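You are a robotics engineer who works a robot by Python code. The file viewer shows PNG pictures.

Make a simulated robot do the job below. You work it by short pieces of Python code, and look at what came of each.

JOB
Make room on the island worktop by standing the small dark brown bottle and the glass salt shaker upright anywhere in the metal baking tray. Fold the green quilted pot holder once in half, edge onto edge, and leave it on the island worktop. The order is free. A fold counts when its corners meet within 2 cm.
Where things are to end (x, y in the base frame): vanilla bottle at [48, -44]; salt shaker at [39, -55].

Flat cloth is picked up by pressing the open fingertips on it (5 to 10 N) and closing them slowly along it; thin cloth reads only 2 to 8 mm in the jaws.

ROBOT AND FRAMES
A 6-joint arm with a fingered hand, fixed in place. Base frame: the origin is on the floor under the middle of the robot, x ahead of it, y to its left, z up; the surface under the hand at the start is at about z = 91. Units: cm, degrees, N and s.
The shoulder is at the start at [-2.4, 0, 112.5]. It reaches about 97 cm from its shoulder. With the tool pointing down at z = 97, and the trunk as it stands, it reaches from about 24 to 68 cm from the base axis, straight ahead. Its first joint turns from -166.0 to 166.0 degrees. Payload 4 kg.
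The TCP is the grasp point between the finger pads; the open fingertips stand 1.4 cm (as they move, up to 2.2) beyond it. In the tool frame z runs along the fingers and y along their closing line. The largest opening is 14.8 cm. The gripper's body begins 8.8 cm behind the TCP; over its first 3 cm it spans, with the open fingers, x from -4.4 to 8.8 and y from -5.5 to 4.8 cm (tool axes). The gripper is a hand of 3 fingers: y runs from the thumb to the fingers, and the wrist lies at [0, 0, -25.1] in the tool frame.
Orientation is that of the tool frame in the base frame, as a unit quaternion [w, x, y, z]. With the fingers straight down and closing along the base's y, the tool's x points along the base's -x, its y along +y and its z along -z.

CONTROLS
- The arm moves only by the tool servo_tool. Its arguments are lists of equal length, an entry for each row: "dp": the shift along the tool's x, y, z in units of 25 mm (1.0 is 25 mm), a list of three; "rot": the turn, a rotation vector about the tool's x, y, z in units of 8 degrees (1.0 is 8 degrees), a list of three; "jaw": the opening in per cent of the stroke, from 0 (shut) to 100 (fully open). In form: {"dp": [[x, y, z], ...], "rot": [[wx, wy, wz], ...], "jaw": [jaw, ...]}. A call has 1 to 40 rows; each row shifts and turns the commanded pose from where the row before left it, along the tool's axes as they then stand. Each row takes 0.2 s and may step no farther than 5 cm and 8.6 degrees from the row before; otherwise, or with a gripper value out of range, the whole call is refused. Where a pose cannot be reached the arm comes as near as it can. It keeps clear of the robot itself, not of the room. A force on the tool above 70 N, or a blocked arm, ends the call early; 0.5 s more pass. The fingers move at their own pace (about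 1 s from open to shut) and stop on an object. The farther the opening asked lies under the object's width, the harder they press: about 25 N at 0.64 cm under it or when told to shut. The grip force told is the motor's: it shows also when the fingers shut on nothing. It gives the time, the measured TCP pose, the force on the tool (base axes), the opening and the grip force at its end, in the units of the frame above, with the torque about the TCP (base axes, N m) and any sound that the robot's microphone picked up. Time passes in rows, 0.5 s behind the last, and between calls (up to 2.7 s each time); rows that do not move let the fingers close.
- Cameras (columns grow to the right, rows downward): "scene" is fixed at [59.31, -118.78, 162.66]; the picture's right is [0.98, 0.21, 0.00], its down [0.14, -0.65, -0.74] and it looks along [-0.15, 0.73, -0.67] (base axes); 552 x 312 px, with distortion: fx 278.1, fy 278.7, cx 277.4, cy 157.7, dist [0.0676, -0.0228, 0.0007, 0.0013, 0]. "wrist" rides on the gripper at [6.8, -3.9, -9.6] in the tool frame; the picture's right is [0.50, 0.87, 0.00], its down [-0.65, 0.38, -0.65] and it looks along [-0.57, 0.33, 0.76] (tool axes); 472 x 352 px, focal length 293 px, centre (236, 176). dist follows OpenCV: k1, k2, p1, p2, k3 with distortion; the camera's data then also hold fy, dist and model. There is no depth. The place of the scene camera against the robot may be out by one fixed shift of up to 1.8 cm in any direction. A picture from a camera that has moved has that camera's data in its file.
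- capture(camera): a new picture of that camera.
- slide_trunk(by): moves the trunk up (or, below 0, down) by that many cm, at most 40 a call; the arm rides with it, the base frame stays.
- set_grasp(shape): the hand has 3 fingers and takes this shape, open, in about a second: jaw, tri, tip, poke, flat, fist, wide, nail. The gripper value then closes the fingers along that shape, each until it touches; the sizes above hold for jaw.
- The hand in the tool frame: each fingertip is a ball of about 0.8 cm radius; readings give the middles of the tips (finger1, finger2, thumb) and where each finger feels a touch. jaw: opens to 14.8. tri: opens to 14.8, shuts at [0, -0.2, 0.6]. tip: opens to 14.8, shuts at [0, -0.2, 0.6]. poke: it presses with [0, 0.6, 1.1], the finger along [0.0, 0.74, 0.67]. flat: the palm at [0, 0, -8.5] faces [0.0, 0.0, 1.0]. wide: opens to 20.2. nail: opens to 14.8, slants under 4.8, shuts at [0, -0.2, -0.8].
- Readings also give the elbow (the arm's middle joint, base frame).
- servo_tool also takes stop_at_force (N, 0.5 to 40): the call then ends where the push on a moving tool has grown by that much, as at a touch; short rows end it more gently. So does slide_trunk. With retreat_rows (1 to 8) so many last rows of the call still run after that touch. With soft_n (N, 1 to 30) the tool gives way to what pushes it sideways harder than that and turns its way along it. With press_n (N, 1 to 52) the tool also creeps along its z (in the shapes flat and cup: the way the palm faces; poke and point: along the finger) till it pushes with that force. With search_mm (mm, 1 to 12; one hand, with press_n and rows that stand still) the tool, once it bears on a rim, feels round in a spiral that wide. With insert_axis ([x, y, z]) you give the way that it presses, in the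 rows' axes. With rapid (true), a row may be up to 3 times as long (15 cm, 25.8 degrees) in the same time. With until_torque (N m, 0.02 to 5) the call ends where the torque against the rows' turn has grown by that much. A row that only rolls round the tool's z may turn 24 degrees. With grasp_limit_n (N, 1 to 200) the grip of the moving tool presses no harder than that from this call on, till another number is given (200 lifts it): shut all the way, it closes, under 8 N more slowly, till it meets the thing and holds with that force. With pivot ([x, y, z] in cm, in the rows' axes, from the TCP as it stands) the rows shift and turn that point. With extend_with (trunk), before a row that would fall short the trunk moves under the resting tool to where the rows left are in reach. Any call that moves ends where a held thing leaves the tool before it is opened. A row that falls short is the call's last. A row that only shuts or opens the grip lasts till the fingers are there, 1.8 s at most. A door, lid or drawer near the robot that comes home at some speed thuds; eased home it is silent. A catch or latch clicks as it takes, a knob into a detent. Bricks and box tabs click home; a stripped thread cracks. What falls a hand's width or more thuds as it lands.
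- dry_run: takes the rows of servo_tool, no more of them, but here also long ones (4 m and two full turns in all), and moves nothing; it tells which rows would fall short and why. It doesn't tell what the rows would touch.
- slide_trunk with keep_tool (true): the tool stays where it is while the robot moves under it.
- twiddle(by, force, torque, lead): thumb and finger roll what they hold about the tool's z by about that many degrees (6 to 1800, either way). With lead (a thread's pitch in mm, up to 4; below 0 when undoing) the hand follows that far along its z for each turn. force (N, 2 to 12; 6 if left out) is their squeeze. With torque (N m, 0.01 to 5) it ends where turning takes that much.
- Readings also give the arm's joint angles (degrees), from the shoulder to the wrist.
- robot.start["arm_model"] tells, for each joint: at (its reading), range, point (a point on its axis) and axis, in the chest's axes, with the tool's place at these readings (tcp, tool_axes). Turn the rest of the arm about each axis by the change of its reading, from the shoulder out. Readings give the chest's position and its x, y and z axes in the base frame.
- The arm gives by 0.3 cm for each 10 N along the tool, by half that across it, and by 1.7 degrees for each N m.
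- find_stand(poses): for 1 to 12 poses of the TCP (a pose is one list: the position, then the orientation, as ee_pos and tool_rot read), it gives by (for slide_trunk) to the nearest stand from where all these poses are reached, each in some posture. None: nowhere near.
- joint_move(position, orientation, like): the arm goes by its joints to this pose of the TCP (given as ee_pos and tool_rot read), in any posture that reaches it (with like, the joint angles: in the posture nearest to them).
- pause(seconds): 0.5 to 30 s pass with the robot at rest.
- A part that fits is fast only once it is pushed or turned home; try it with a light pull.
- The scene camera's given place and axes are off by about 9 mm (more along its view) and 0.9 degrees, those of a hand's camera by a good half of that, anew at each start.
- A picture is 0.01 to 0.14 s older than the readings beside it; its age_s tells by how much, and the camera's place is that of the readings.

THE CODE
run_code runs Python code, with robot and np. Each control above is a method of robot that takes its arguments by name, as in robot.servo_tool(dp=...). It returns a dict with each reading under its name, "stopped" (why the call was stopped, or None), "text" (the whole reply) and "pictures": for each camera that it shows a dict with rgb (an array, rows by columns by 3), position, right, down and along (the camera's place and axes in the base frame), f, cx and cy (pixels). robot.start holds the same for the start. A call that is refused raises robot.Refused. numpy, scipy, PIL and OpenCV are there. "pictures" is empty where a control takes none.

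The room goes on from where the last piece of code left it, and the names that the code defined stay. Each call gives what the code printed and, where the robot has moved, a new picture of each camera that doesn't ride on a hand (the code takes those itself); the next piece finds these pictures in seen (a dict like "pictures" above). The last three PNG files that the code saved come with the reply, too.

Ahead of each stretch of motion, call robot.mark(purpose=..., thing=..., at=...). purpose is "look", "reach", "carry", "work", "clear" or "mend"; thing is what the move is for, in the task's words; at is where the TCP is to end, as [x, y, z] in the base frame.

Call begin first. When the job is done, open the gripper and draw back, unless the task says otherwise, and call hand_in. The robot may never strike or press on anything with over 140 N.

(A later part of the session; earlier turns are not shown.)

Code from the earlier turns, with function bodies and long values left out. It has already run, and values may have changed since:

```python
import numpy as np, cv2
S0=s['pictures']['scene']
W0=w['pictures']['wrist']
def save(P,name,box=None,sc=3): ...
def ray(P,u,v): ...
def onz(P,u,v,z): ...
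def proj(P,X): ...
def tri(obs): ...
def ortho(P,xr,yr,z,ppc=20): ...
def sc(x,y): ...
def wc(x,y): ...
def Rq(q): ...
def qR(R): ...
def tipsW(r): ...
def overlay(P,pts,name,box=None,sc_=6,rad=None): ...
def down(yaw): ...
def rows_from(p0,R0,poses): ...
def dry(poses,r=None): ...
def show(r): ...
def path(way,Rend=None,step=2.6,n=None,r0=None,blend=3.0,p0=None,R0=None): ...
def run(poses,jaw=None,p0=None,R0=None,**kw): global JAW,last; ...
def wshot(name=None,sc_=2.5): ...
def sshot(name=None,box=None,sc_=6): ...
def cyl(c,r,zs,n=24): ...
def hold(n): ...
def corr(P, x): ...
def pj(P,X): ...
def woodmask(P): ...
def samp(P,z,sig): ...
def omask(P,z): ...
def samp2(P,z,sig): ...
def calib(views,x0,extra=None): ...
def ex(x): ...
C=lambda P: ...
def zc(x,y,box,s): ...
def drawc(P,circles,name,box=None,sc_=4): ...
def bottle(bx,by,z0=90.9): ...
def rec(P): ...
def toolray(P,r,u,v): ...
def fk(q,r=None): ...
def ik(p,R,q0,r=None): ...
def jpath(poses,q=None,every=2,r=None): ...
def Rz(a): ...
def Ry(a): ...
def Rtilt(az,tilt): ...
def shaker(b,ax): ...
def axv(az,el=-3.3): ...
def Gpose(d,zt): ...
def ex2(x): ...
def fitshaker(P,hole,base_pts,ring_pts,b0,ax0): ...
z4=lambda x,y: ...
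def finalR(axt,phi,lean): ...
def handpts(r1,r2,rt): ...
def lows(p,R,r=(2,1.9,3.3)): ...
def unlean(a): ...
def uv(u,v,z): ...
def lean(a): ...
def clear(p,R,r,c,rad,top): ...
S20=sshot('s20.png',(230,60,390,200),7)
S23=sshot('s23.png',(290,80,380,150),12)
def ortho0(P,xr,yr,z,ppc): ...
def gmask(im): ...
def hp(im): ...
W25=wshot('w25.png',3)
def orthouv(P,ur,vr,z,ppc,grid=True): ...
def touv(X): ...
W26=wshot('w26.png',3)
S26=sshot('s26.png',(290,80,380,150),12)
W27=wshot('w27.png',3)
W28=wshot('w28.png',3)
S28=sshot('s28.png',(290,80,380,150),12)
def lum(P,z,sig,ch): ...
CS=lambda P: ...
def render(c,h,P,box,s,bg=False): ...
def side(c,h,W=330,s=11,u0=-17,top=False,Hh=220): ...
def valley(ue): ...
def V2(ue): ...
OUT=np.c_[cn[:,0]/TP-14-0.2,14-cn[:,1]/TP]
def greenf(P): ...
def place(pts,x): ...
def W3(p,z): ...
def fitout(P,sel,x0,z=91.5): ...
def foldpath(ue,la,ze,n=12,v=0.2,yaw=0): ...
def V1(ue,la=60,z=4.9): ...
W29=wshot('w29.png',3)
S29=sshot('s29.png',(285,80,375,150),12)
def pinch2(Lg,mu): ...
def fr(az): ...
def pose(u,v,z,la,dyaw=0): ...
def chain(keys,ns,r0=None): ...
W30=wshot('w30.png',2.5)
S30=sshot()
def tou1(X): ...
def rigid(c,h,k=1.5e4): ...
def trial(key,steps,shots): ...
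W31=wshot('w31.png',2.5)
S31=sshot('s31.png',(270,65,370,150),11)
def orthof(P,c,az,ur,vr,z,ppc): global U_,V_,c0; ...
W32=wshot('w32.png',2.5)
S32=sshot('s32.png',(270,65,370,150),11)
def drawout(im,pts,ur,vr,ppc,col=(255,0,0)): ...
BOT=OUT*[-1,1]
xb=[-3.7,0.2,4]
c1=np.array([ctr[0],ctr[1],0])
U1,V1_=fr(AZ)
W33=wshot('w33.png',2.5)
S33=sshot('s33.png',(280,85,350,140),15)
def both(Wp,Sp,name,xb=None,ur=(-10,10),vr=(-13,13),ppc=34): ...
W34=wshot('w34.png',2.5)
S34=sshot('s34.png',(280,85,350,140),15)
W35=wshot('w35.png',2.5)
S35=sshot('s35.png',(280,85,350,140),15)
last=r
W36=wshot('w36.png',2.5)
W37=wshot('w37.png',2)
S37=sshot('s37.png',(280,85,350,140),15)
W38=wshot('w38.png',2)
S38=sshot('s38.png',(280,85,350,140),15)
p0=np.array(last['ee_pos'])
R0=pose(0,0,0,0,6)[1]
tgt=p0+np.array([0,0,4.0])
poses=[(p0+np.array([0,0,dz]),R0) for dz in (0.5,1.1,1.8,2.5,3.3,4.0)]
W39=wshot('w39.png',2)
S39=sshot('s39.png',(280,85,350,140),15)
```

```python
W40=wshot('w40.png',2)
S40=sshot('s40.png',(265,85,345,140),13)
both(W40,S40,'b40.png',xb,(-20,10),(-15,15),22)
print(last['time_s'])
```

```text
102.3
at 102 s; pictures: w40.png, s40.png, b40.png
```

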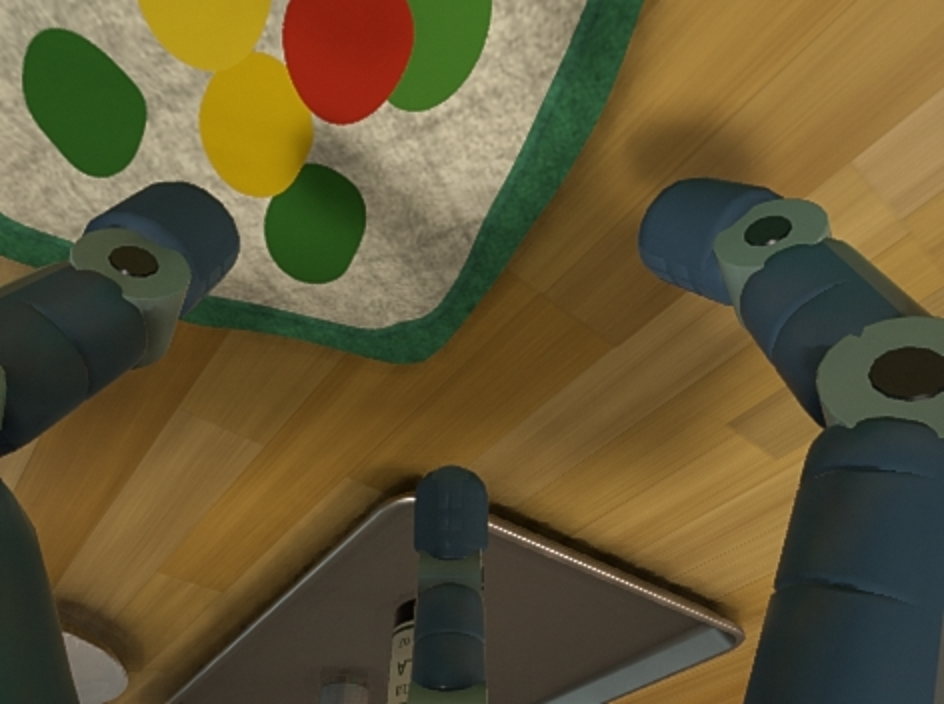

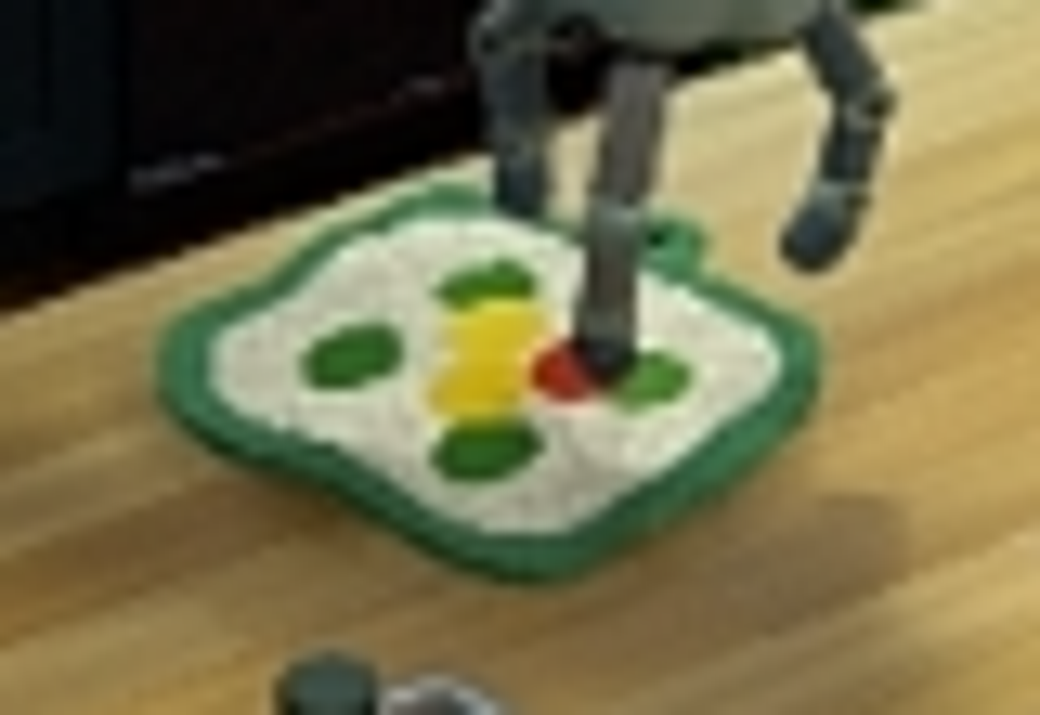

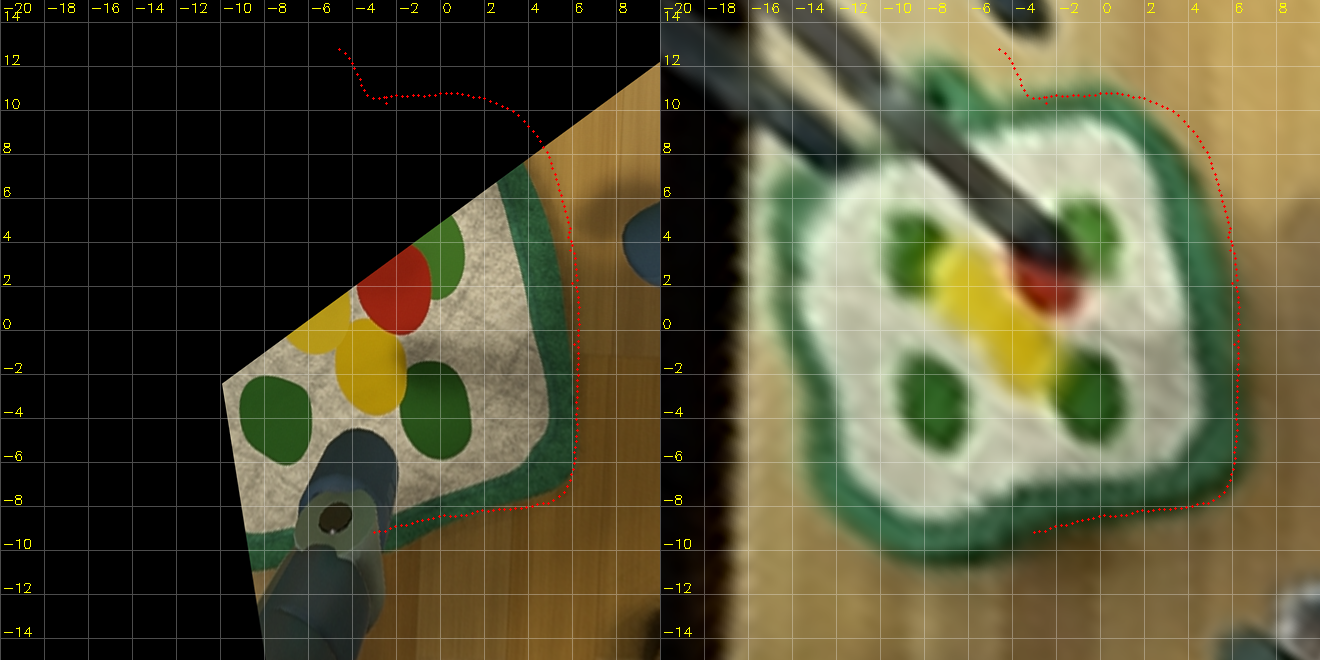

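```python
import types
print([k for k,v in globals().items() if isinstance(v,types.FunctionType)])
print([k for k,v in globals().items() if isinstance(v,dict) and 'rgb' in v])
print(np.array(OUT).shape, np.array(OUT).min(0), np.array(OUT).max(0), np.array(BOT).shape, np.array(BOT).min(0), np.array(BOT).max(0))
import dis
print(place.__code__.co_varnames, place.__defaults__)
import os
print(sorted(os.listdir('.')))
```

```text
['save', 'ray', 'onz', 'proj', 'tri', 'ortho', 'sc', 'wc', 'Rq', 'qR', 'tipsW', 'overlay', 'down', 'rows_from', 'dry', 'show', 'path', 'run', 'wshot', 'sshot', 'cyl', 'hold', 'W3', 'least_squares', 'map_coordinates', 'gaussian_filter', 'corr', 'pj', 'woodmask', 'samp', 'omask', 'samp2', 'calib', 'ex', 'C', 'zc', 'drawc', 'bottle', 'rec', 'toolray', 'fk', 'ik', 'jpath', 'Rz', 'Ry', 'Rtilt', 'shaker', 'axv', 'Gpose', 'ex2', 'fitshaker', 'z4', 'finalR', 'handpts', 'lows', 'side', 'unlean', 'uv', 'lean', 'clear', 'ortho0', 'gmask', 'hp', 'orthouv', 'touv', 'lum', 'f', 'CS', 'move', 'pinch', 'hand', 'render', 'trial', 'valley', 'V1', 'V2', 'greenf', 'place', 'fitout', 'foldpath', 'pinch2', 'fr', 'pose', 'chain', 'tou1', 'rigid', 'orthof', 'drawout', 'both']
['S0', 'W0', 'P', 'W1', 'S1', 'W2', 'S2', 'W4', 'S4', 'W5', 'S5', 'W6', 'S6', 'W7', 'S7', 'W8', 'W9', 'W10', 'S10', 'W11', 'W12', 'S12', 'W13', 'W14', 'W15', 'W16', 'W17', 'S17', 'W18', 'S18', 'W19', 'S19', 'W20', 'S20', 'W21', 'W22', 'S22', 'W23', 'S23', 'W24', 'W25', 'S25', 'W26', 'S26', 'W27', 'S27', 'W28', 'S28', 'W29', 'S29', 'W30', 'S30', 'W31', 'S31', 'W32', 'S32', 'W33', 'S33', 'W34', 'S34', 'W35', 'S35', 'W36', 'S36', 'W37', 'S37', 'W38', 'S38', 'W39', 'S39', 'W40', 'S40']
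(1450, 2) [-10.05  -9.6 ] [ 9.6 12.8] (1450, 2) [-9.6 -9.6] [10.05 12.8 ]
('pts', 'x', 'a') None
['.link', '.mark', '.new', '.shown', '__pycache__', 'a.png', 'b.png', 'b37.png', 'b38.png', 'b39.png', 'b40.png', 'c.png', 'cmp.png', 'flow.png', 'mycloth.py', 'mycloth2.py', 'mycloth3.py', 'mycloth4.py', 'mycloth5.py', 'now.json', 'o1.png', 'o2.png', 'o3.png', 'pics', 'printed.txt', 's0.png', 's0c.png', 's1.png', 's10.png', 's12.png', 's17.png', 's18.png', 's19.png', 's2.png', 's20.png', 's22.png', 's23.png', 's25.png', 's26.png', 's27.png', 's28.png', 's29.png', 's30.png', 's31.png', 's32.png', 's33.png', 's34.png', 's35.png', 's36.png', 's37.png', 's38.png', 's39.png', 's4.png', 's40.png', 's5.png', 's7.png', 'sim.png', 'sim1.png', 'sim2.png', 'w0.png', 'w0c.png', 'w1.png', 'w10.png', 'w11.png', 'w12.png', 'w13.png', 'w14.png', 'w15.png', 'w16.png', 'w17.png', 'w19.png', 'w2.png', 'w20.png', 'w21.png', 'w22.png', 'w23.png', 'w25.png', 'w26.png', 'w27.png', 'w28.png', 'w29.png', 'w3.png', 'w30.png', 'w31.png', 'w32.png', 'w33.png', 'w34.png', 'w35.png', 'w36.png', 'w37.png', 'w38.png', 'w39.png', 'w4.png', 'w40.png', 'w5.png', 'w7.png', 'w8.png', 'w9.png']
at 102 s; pictures: none, as the robot has not moved
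```

```python
from PIL import Image, ImageDraw
def mont(Ps,box,s,cols,name):
    ims=[Image.fromarray(P['rgb']).crop(box).resize(((box[2]-box[0])*s,(box[3]-box[1])*s),Image.BICUBIC) for P in Ps]
    w,h=ims[0].size; rows=(len(ims)+cols-1)//cols
    M=Image.new('RGB',(w*cols,h*rows))
    for i,im in enumerate(ims): M.paste(im,((i%cols)*w,(i//cols)*h))
    M.save(name)
mont([S0,S20,S23,S26,S28,S29,S30,S31,S32,S33,S34,S35],(265,65,365,145),4,3,'m1.png')
mont([S0,S40,S38,S37],(270,85,355,140),8,2,'m2.png')
Image.fromarray(W0['rgb']).resize((944,704)).save('m3.png')
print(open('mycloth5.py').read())
```

```text
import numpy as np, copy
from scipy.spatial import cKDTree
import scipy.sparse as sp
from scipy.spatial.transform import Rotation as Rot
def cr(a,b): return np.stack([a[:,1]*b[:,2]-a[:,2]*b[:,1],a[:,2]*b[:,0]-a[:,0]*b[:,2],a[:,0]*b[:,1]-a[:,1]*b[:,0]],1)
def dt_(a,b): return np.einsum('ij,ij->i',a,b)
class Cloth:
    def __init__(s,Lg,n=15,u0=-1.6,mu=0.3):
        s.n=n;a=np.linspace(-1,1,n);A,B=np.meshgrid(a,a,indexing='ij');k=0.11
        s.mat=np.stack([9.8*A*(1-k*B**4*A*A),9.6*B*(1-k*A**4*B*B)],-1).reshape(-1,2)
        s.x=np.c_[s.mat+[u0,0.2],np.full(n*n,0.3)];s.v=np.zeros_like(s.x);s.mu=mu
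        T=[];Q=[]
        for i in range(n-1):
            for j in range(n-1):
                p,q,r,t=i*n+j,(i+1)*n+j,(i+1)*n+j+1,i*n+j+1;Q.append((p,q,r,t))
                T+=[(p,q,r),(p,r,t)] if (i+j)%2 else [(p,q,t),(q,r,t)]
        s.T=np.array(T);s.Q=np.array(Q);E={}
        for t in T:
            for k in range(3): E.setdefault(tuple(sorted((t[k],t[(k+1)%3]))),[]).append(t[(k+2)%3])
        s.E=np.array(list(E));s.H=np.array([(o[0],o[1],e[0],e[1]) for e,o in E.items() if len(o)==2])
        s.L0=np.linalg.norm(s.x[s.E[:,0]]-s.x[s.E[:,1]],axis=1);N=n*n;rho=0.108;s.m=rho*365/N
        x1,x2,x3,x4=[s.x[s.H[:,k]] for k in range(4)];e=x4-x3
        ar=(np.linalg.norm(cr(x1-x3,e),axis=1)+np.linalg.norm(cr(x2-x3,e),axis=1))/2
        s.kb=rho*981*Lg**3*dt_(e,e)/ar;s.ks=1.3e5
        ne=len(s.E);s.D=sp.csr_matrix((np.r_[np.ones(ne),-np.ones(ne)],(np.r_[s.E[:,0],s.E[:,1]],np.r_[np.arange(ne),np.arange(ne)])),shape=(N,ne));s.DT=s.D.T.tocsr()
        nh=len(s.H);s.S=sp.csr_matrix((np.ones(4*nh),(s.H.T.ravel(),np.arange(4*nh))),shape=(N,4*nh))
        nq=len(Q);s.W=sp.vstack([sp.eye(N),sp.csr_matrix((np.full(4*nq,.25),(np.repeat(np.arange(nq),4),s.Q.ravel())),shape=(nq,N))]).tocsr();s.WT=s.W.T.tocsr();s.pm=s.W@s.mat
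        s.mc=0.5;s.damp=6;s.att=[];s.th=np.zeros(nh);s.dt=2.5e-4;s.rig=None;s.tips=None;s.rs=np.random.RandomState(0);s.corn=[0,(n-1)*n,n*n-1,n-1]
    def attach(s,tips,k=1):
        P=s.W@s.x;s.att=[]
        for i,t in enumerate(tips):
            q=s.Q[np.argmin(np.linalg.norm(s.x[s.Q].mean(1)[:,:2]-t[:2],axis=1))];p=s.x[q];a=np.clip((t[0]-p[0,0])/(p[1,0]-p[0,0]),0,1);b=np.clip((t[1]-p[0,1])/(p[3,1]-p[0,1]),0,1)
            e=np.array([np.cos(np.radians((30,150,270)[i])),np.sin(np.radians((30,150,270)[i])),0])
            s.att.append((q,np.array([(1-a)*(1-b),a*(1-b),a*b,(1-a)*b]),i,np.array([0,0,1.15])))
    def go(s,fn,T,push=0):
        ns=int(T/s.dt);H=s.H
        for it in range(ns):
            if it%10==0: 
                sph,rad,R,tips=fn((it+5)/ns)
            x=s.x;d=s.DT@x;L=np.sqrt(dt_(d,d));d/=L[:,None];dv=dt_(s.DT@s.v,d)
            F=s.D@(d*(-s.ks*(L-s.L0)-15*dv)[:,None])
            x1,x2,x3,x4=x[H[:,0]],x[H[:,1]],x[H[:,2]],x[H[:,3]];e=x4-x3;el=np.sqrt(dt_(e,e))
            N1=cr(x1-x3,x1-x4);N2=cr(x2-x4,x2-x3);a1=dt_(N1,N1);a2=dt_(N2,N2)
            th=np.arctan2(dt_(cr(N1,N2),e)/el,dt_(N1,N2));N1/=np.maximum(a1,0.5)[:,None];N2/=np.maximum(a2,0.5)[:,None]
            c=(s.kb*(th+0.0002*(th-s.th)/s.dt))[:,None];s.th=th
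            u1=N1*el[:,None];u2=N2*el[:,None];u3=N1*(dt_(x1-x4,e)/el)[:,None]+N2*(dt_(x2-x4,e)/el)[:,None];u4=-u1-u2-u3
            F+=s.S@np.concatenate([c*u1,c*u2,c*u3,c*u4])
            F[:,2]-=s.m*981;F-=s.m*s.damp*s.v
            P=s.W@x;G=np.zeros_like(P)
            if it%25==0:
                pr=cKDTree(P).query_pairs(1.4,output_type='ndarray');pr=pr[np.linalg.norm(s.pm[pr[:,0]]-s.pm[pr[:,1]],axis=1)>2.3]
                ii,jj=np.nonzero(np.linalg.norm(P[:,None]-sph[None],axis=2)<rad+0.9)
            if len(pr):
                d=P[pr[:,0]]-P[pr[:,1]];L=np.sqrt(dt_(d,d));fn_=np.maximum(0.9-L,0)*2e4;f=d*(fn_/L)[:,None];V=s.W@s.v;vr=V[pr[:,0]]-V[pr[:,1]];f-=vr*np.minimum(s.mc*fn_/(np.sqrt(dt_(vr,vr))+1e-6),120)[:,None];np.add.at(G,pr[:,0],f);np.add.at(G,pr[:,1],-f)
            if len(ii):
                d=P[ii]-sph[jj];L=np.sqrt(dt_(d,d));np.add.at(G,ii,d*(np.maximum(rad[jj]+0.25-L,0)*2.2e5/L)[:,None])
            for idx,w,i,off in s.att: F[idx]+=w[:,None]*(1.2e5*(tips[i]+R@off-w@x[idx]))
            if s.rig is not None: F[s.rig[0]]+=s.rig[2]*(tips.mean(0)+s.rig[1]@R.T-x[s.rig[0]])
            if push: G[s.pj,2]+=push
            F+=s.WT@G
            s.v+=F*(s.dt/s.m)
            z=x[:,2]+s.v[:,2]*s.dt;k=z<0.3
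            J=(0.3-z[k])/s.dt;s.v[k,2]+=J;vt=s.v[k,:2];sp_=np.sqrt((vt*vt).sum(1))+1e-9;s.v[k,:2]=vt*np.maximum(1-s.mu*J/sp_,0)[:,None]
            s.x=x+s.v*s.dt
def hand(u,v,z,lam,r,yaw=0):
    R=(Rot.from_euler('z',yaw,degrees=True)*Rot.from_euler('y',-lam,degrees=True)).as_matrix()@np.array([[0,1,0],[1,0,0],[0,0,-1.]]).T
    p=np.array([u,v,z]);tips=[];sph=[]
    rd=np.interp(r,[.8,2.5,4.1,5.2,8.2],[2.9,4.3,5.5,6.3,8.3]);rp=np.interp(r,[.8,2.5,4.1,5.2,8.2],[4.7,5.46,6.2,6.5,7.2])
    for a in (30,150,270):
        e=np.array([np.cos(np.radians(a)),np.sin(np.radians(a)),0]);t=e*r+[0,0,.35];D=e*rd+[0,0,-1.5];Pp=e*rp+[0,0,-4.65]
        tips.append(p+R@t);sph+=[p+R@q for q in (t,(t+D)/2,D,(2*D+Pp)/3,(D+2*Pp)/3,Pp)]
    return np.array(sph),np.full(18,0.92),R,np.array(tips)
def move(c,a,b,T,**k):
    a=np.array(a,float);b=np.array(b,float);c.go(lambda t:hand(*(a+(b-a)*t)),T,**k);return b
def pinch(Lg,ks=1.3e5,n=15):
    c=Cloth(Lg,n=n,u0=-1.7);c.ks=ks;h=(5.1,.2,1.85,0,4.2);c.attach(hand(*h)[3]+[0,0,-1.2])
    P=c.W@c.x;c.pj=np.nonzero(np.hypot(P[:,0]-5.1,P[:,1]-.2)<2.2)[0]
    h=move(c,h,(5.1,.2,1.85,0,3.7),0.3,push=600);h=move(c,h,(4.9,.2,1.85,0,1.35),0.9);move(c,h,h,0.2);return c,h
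at 102 s; pictures: m1.png, m2.png, m3.png
```

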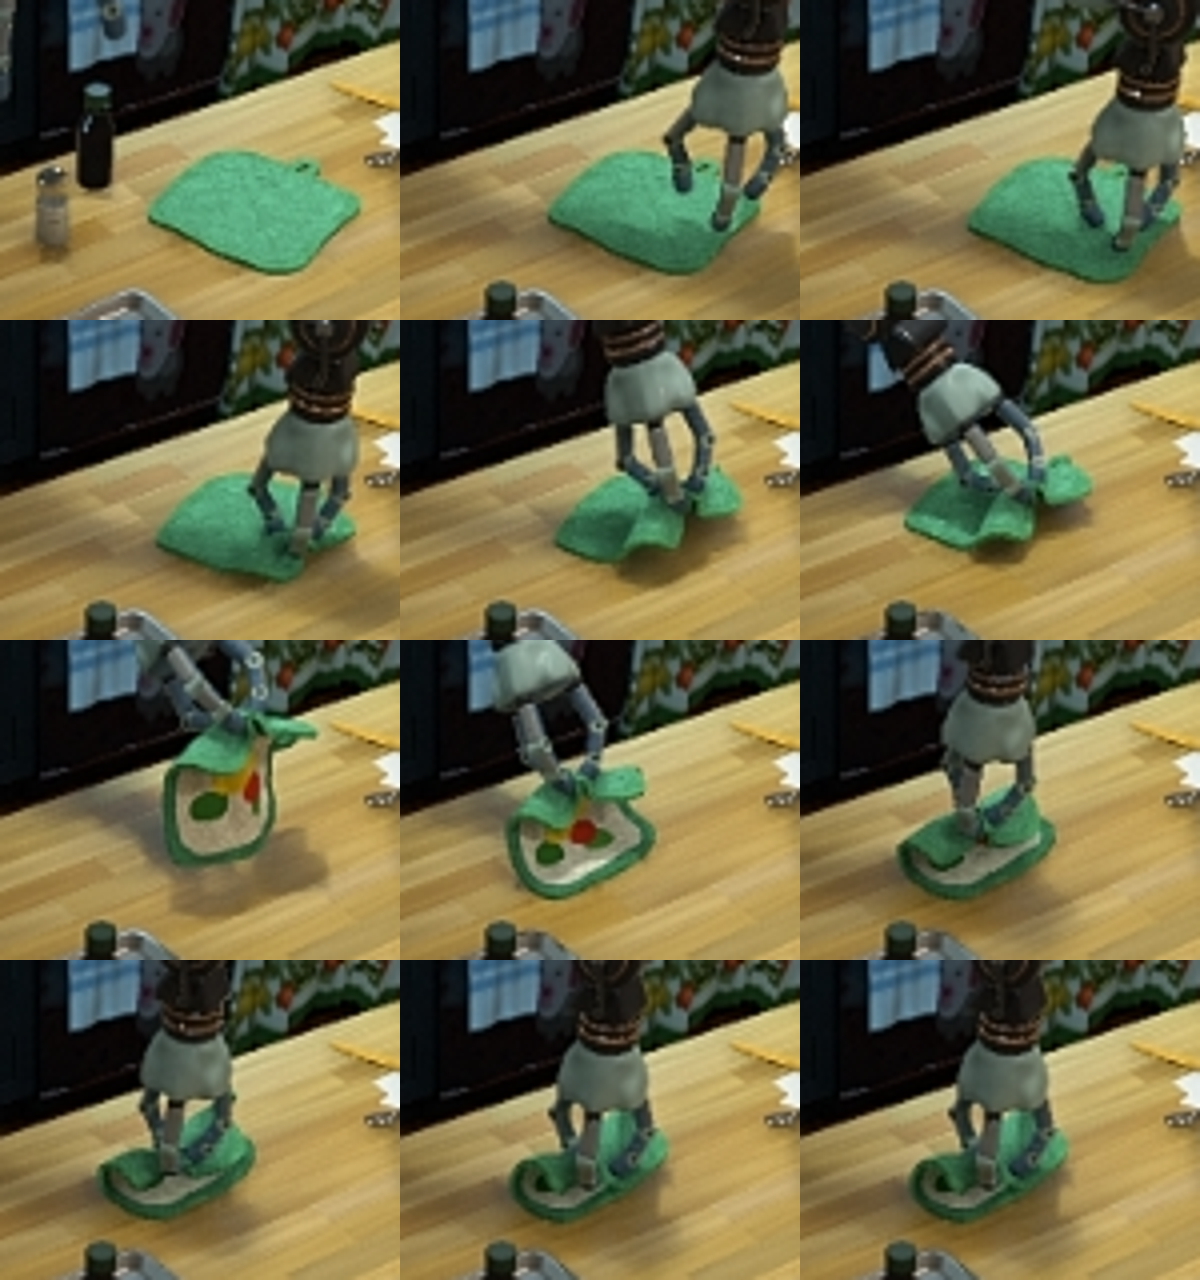

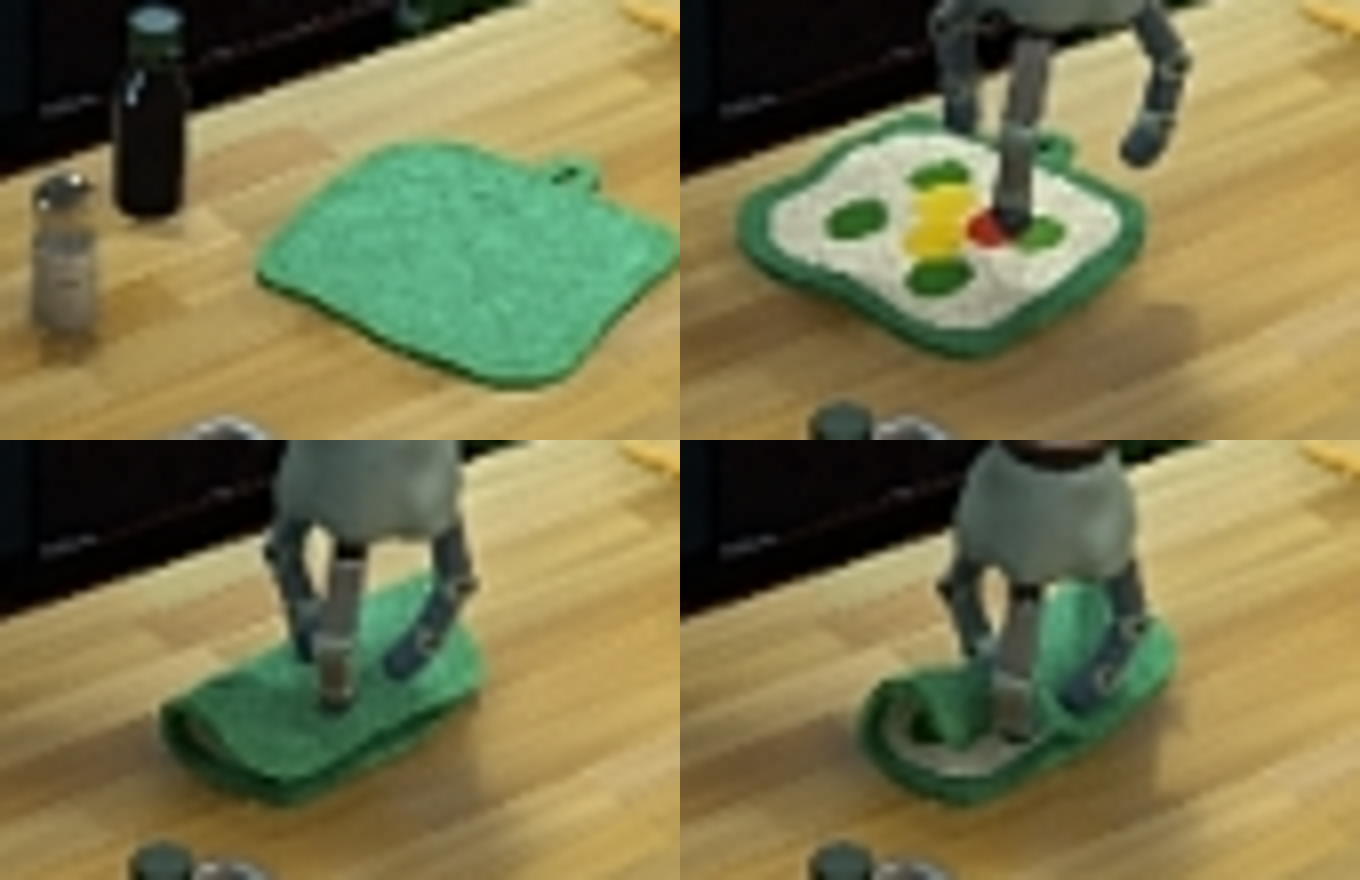

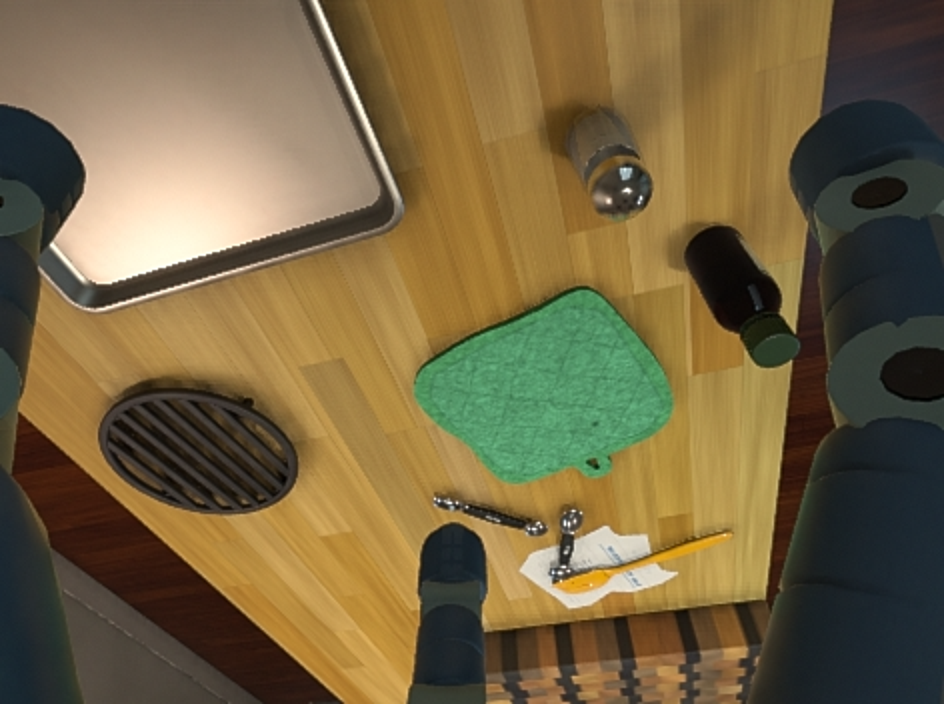

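```python
import cv2
def planeview(P,O,e1,e2,r1,r2,ppc):
    a=np.arange(r1[0],r1[1],1/ppc); b=np.arange(r2[1],r2[0],-1/ppc)
    A,B=np.meshgrid(a,b)
    X=O+A[...,None]*e1+B[...,None]*e2
    uvp=np.array(pj(P,X.reshape(-1,3)))
    if uvp.shape[0]==2 and uvp.shape[-1]!=2: uvp=uvp.T
    mx=uvp[:,0].reshape(A.shape).astype(np.float32); my=uvp[:,1].reshape(A.shape).astype(np.float32)
    im=cv2.remap(P['rgb'],mx,my,cv2.INTER_CUBIC)
    im=Image.fromarray(im); d=ImageDraw.Draw(im,'RGBA')
    for x in range(int(np.ceil(r1[0])),int(r1[1])+1):
        d.line([((x-r1[0])*ppc,0),((x-r1[0])*ppc,im.height)],fill=(255,255,255,50)); d.text(((x-r1[0])*ppc+2,2),str(x),fill=(255,255,0,255))
    for y in range(int(np.ceil(r2[0])),int(r2[1])+1):
        d.line([(0,(r2[1]-y)*ppc),(im.width,(r2[1]-y)*ppc)],fill=(255,255,255,50)); d.text((2,(r2[1]-y)*ppc+2),str(y),fill=(255,255,0,255))
    return im
print(c1,U1,V1_)
U3=np.array([U1[0],U1[1],0.]);V3=np.array([V1_[0],V1_[1],0.]);Z3=np.array([0,0,1.])
def L3(u,v,z): return np.array([c1[0],c1[1],0])+u*U3+v*V3+z*Z3
a8=np.radians(8); e1=np.cos(a8)*U3+np.sin(a8)*V3
ims=[planeview(CS(S),L3(0,-8.5,91),e1,Z3,(-8,9),(-1,7),38) for S in (S38,S37,S33,S32)]
M=Image.new('RGB',(ims[0].width*2,ims[0].height*2))
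for i,im in enumerate(ims): M.paste(im,((i%2)*im.width,(i//2)*im.height))
M.save('m1.png')
```

```text
[ 51.05 -14.09   0.  ] [ 0.73 -0.68  0.  ] [0.68 0.73 0.  ]
at 102 s; pictures: m1.png
```

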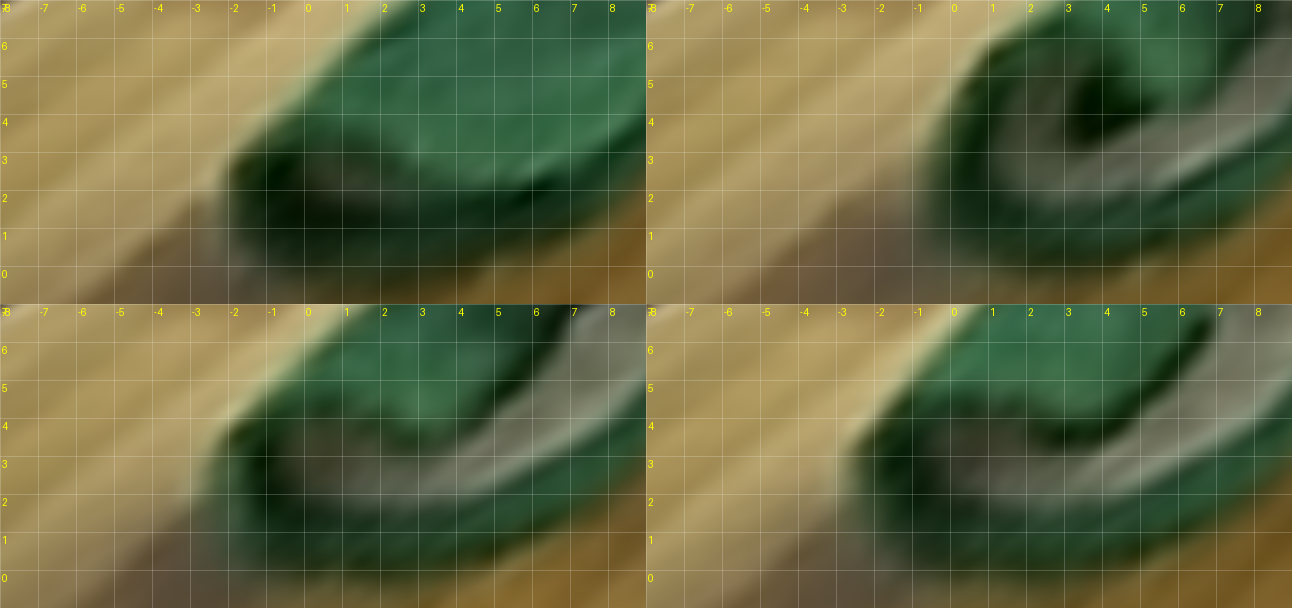

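```python
def orthoL(P,ur,vr,z,ppc):
    return planeview(P,L3(0,0,z),U3,V3,ur,vr,ppc)
def pl(pts,x):
    a=np.radians(x[2]); R=np.array([[np.cos(a),-np.sin(a)],[np.sin(a),np.cos(a)]])
    return np.asarray(pts)@R.T+np.array(x[:2])
def draw(im,pts,ur,vr,ppc,col=(255,0,0)):
    d=ImageDraw.Draw(im)
    for u,v in pts[::6]:
        x=(u-ur[0])*ppc;y=(vr[1]-v)*ppc; d.ellipse([x-1,y-1,x+1,y+1],fill=col)
ur=(-19,9);vr=(-14,14);ppc=24
xo=[-4.4,-0.3,13]
ims=[]
for P in (C(W40),CS(S40)):
    im=orthoL(P,ur,vr,91.6,ppc); draw(im,pl(BOT,xo),ur,vr,ppc); ims.append(im)
M=Image.new('RGB',(ims[0].width*2,ims[0].height))
for i,im in enumerate(ims): M.paste(im,(i*im.width,0))
M.save('m1.png')
ims=[]
for P in (C(W0),CS(S0)):
    im=orthoL(P,(-8,20),vr,91.6,ppc); ims.append(im)
M=Image.new('RGB',(ims[0].width*2,ims[0].height))
for i,im in enumerate(ims): M.paste(im,(i*im.width,0))
M.save('m2.png')
```

```text
at 102 s; pictures: m1.png, m2.png
```

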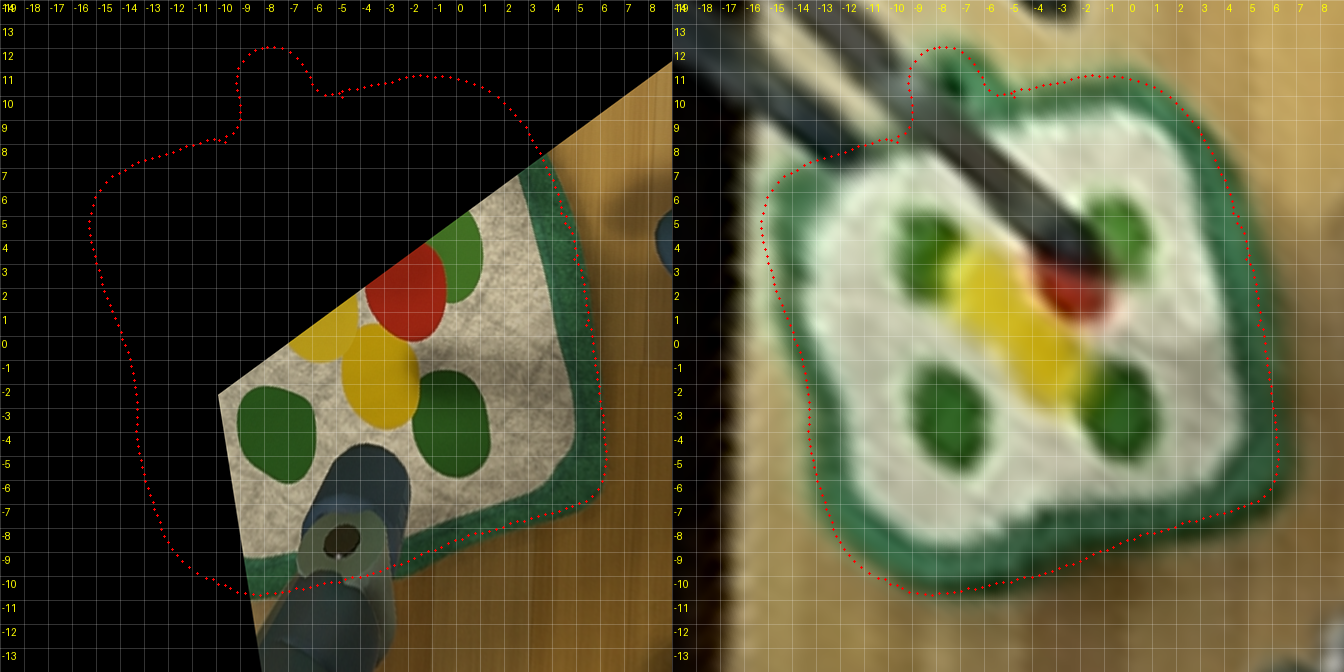

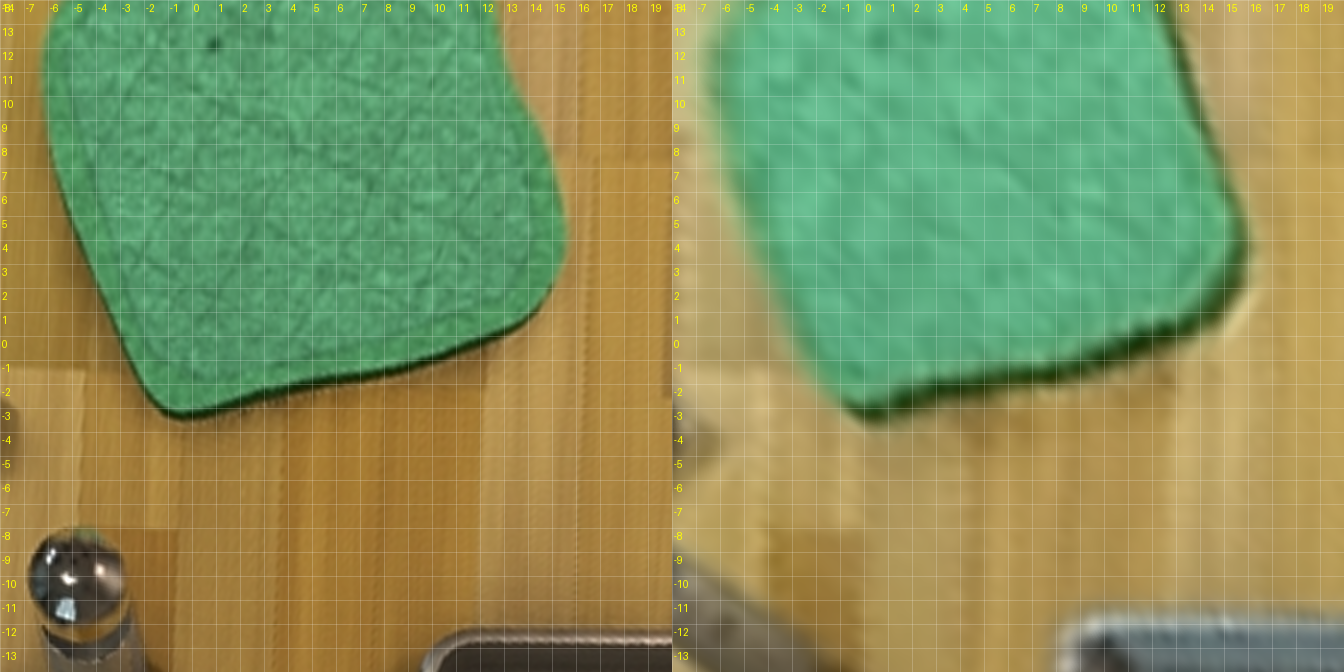

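```python
def montw(Ws,name,s=1.4,cols=2):
    ims=[Image.fromarray(P['rgb']).resize((int(472*s),int(352*s)),Image.BICUBIC) for P in Ws]
    w,h=ims[0].size; rows=(len(ims)+cols-1)//cols
    M=Image.new('RGB',(w*cols,h*rows))
    for i,im in enumerate(ims): M.paste(im,((i%cols)*w,(i//cols)*h))
    M.save(name)
montw([W25,W26,W27,W28,W29,W30],'m1.png')
montw([W31,W32,W33,W34,W35,W36],'m2.png')
mont([S28,S29,S30,S31],(270,70,355,140),8,2,'m3.png')
```

```text
at 102 s; pictures: m1.png, m2.png, m3.png
```

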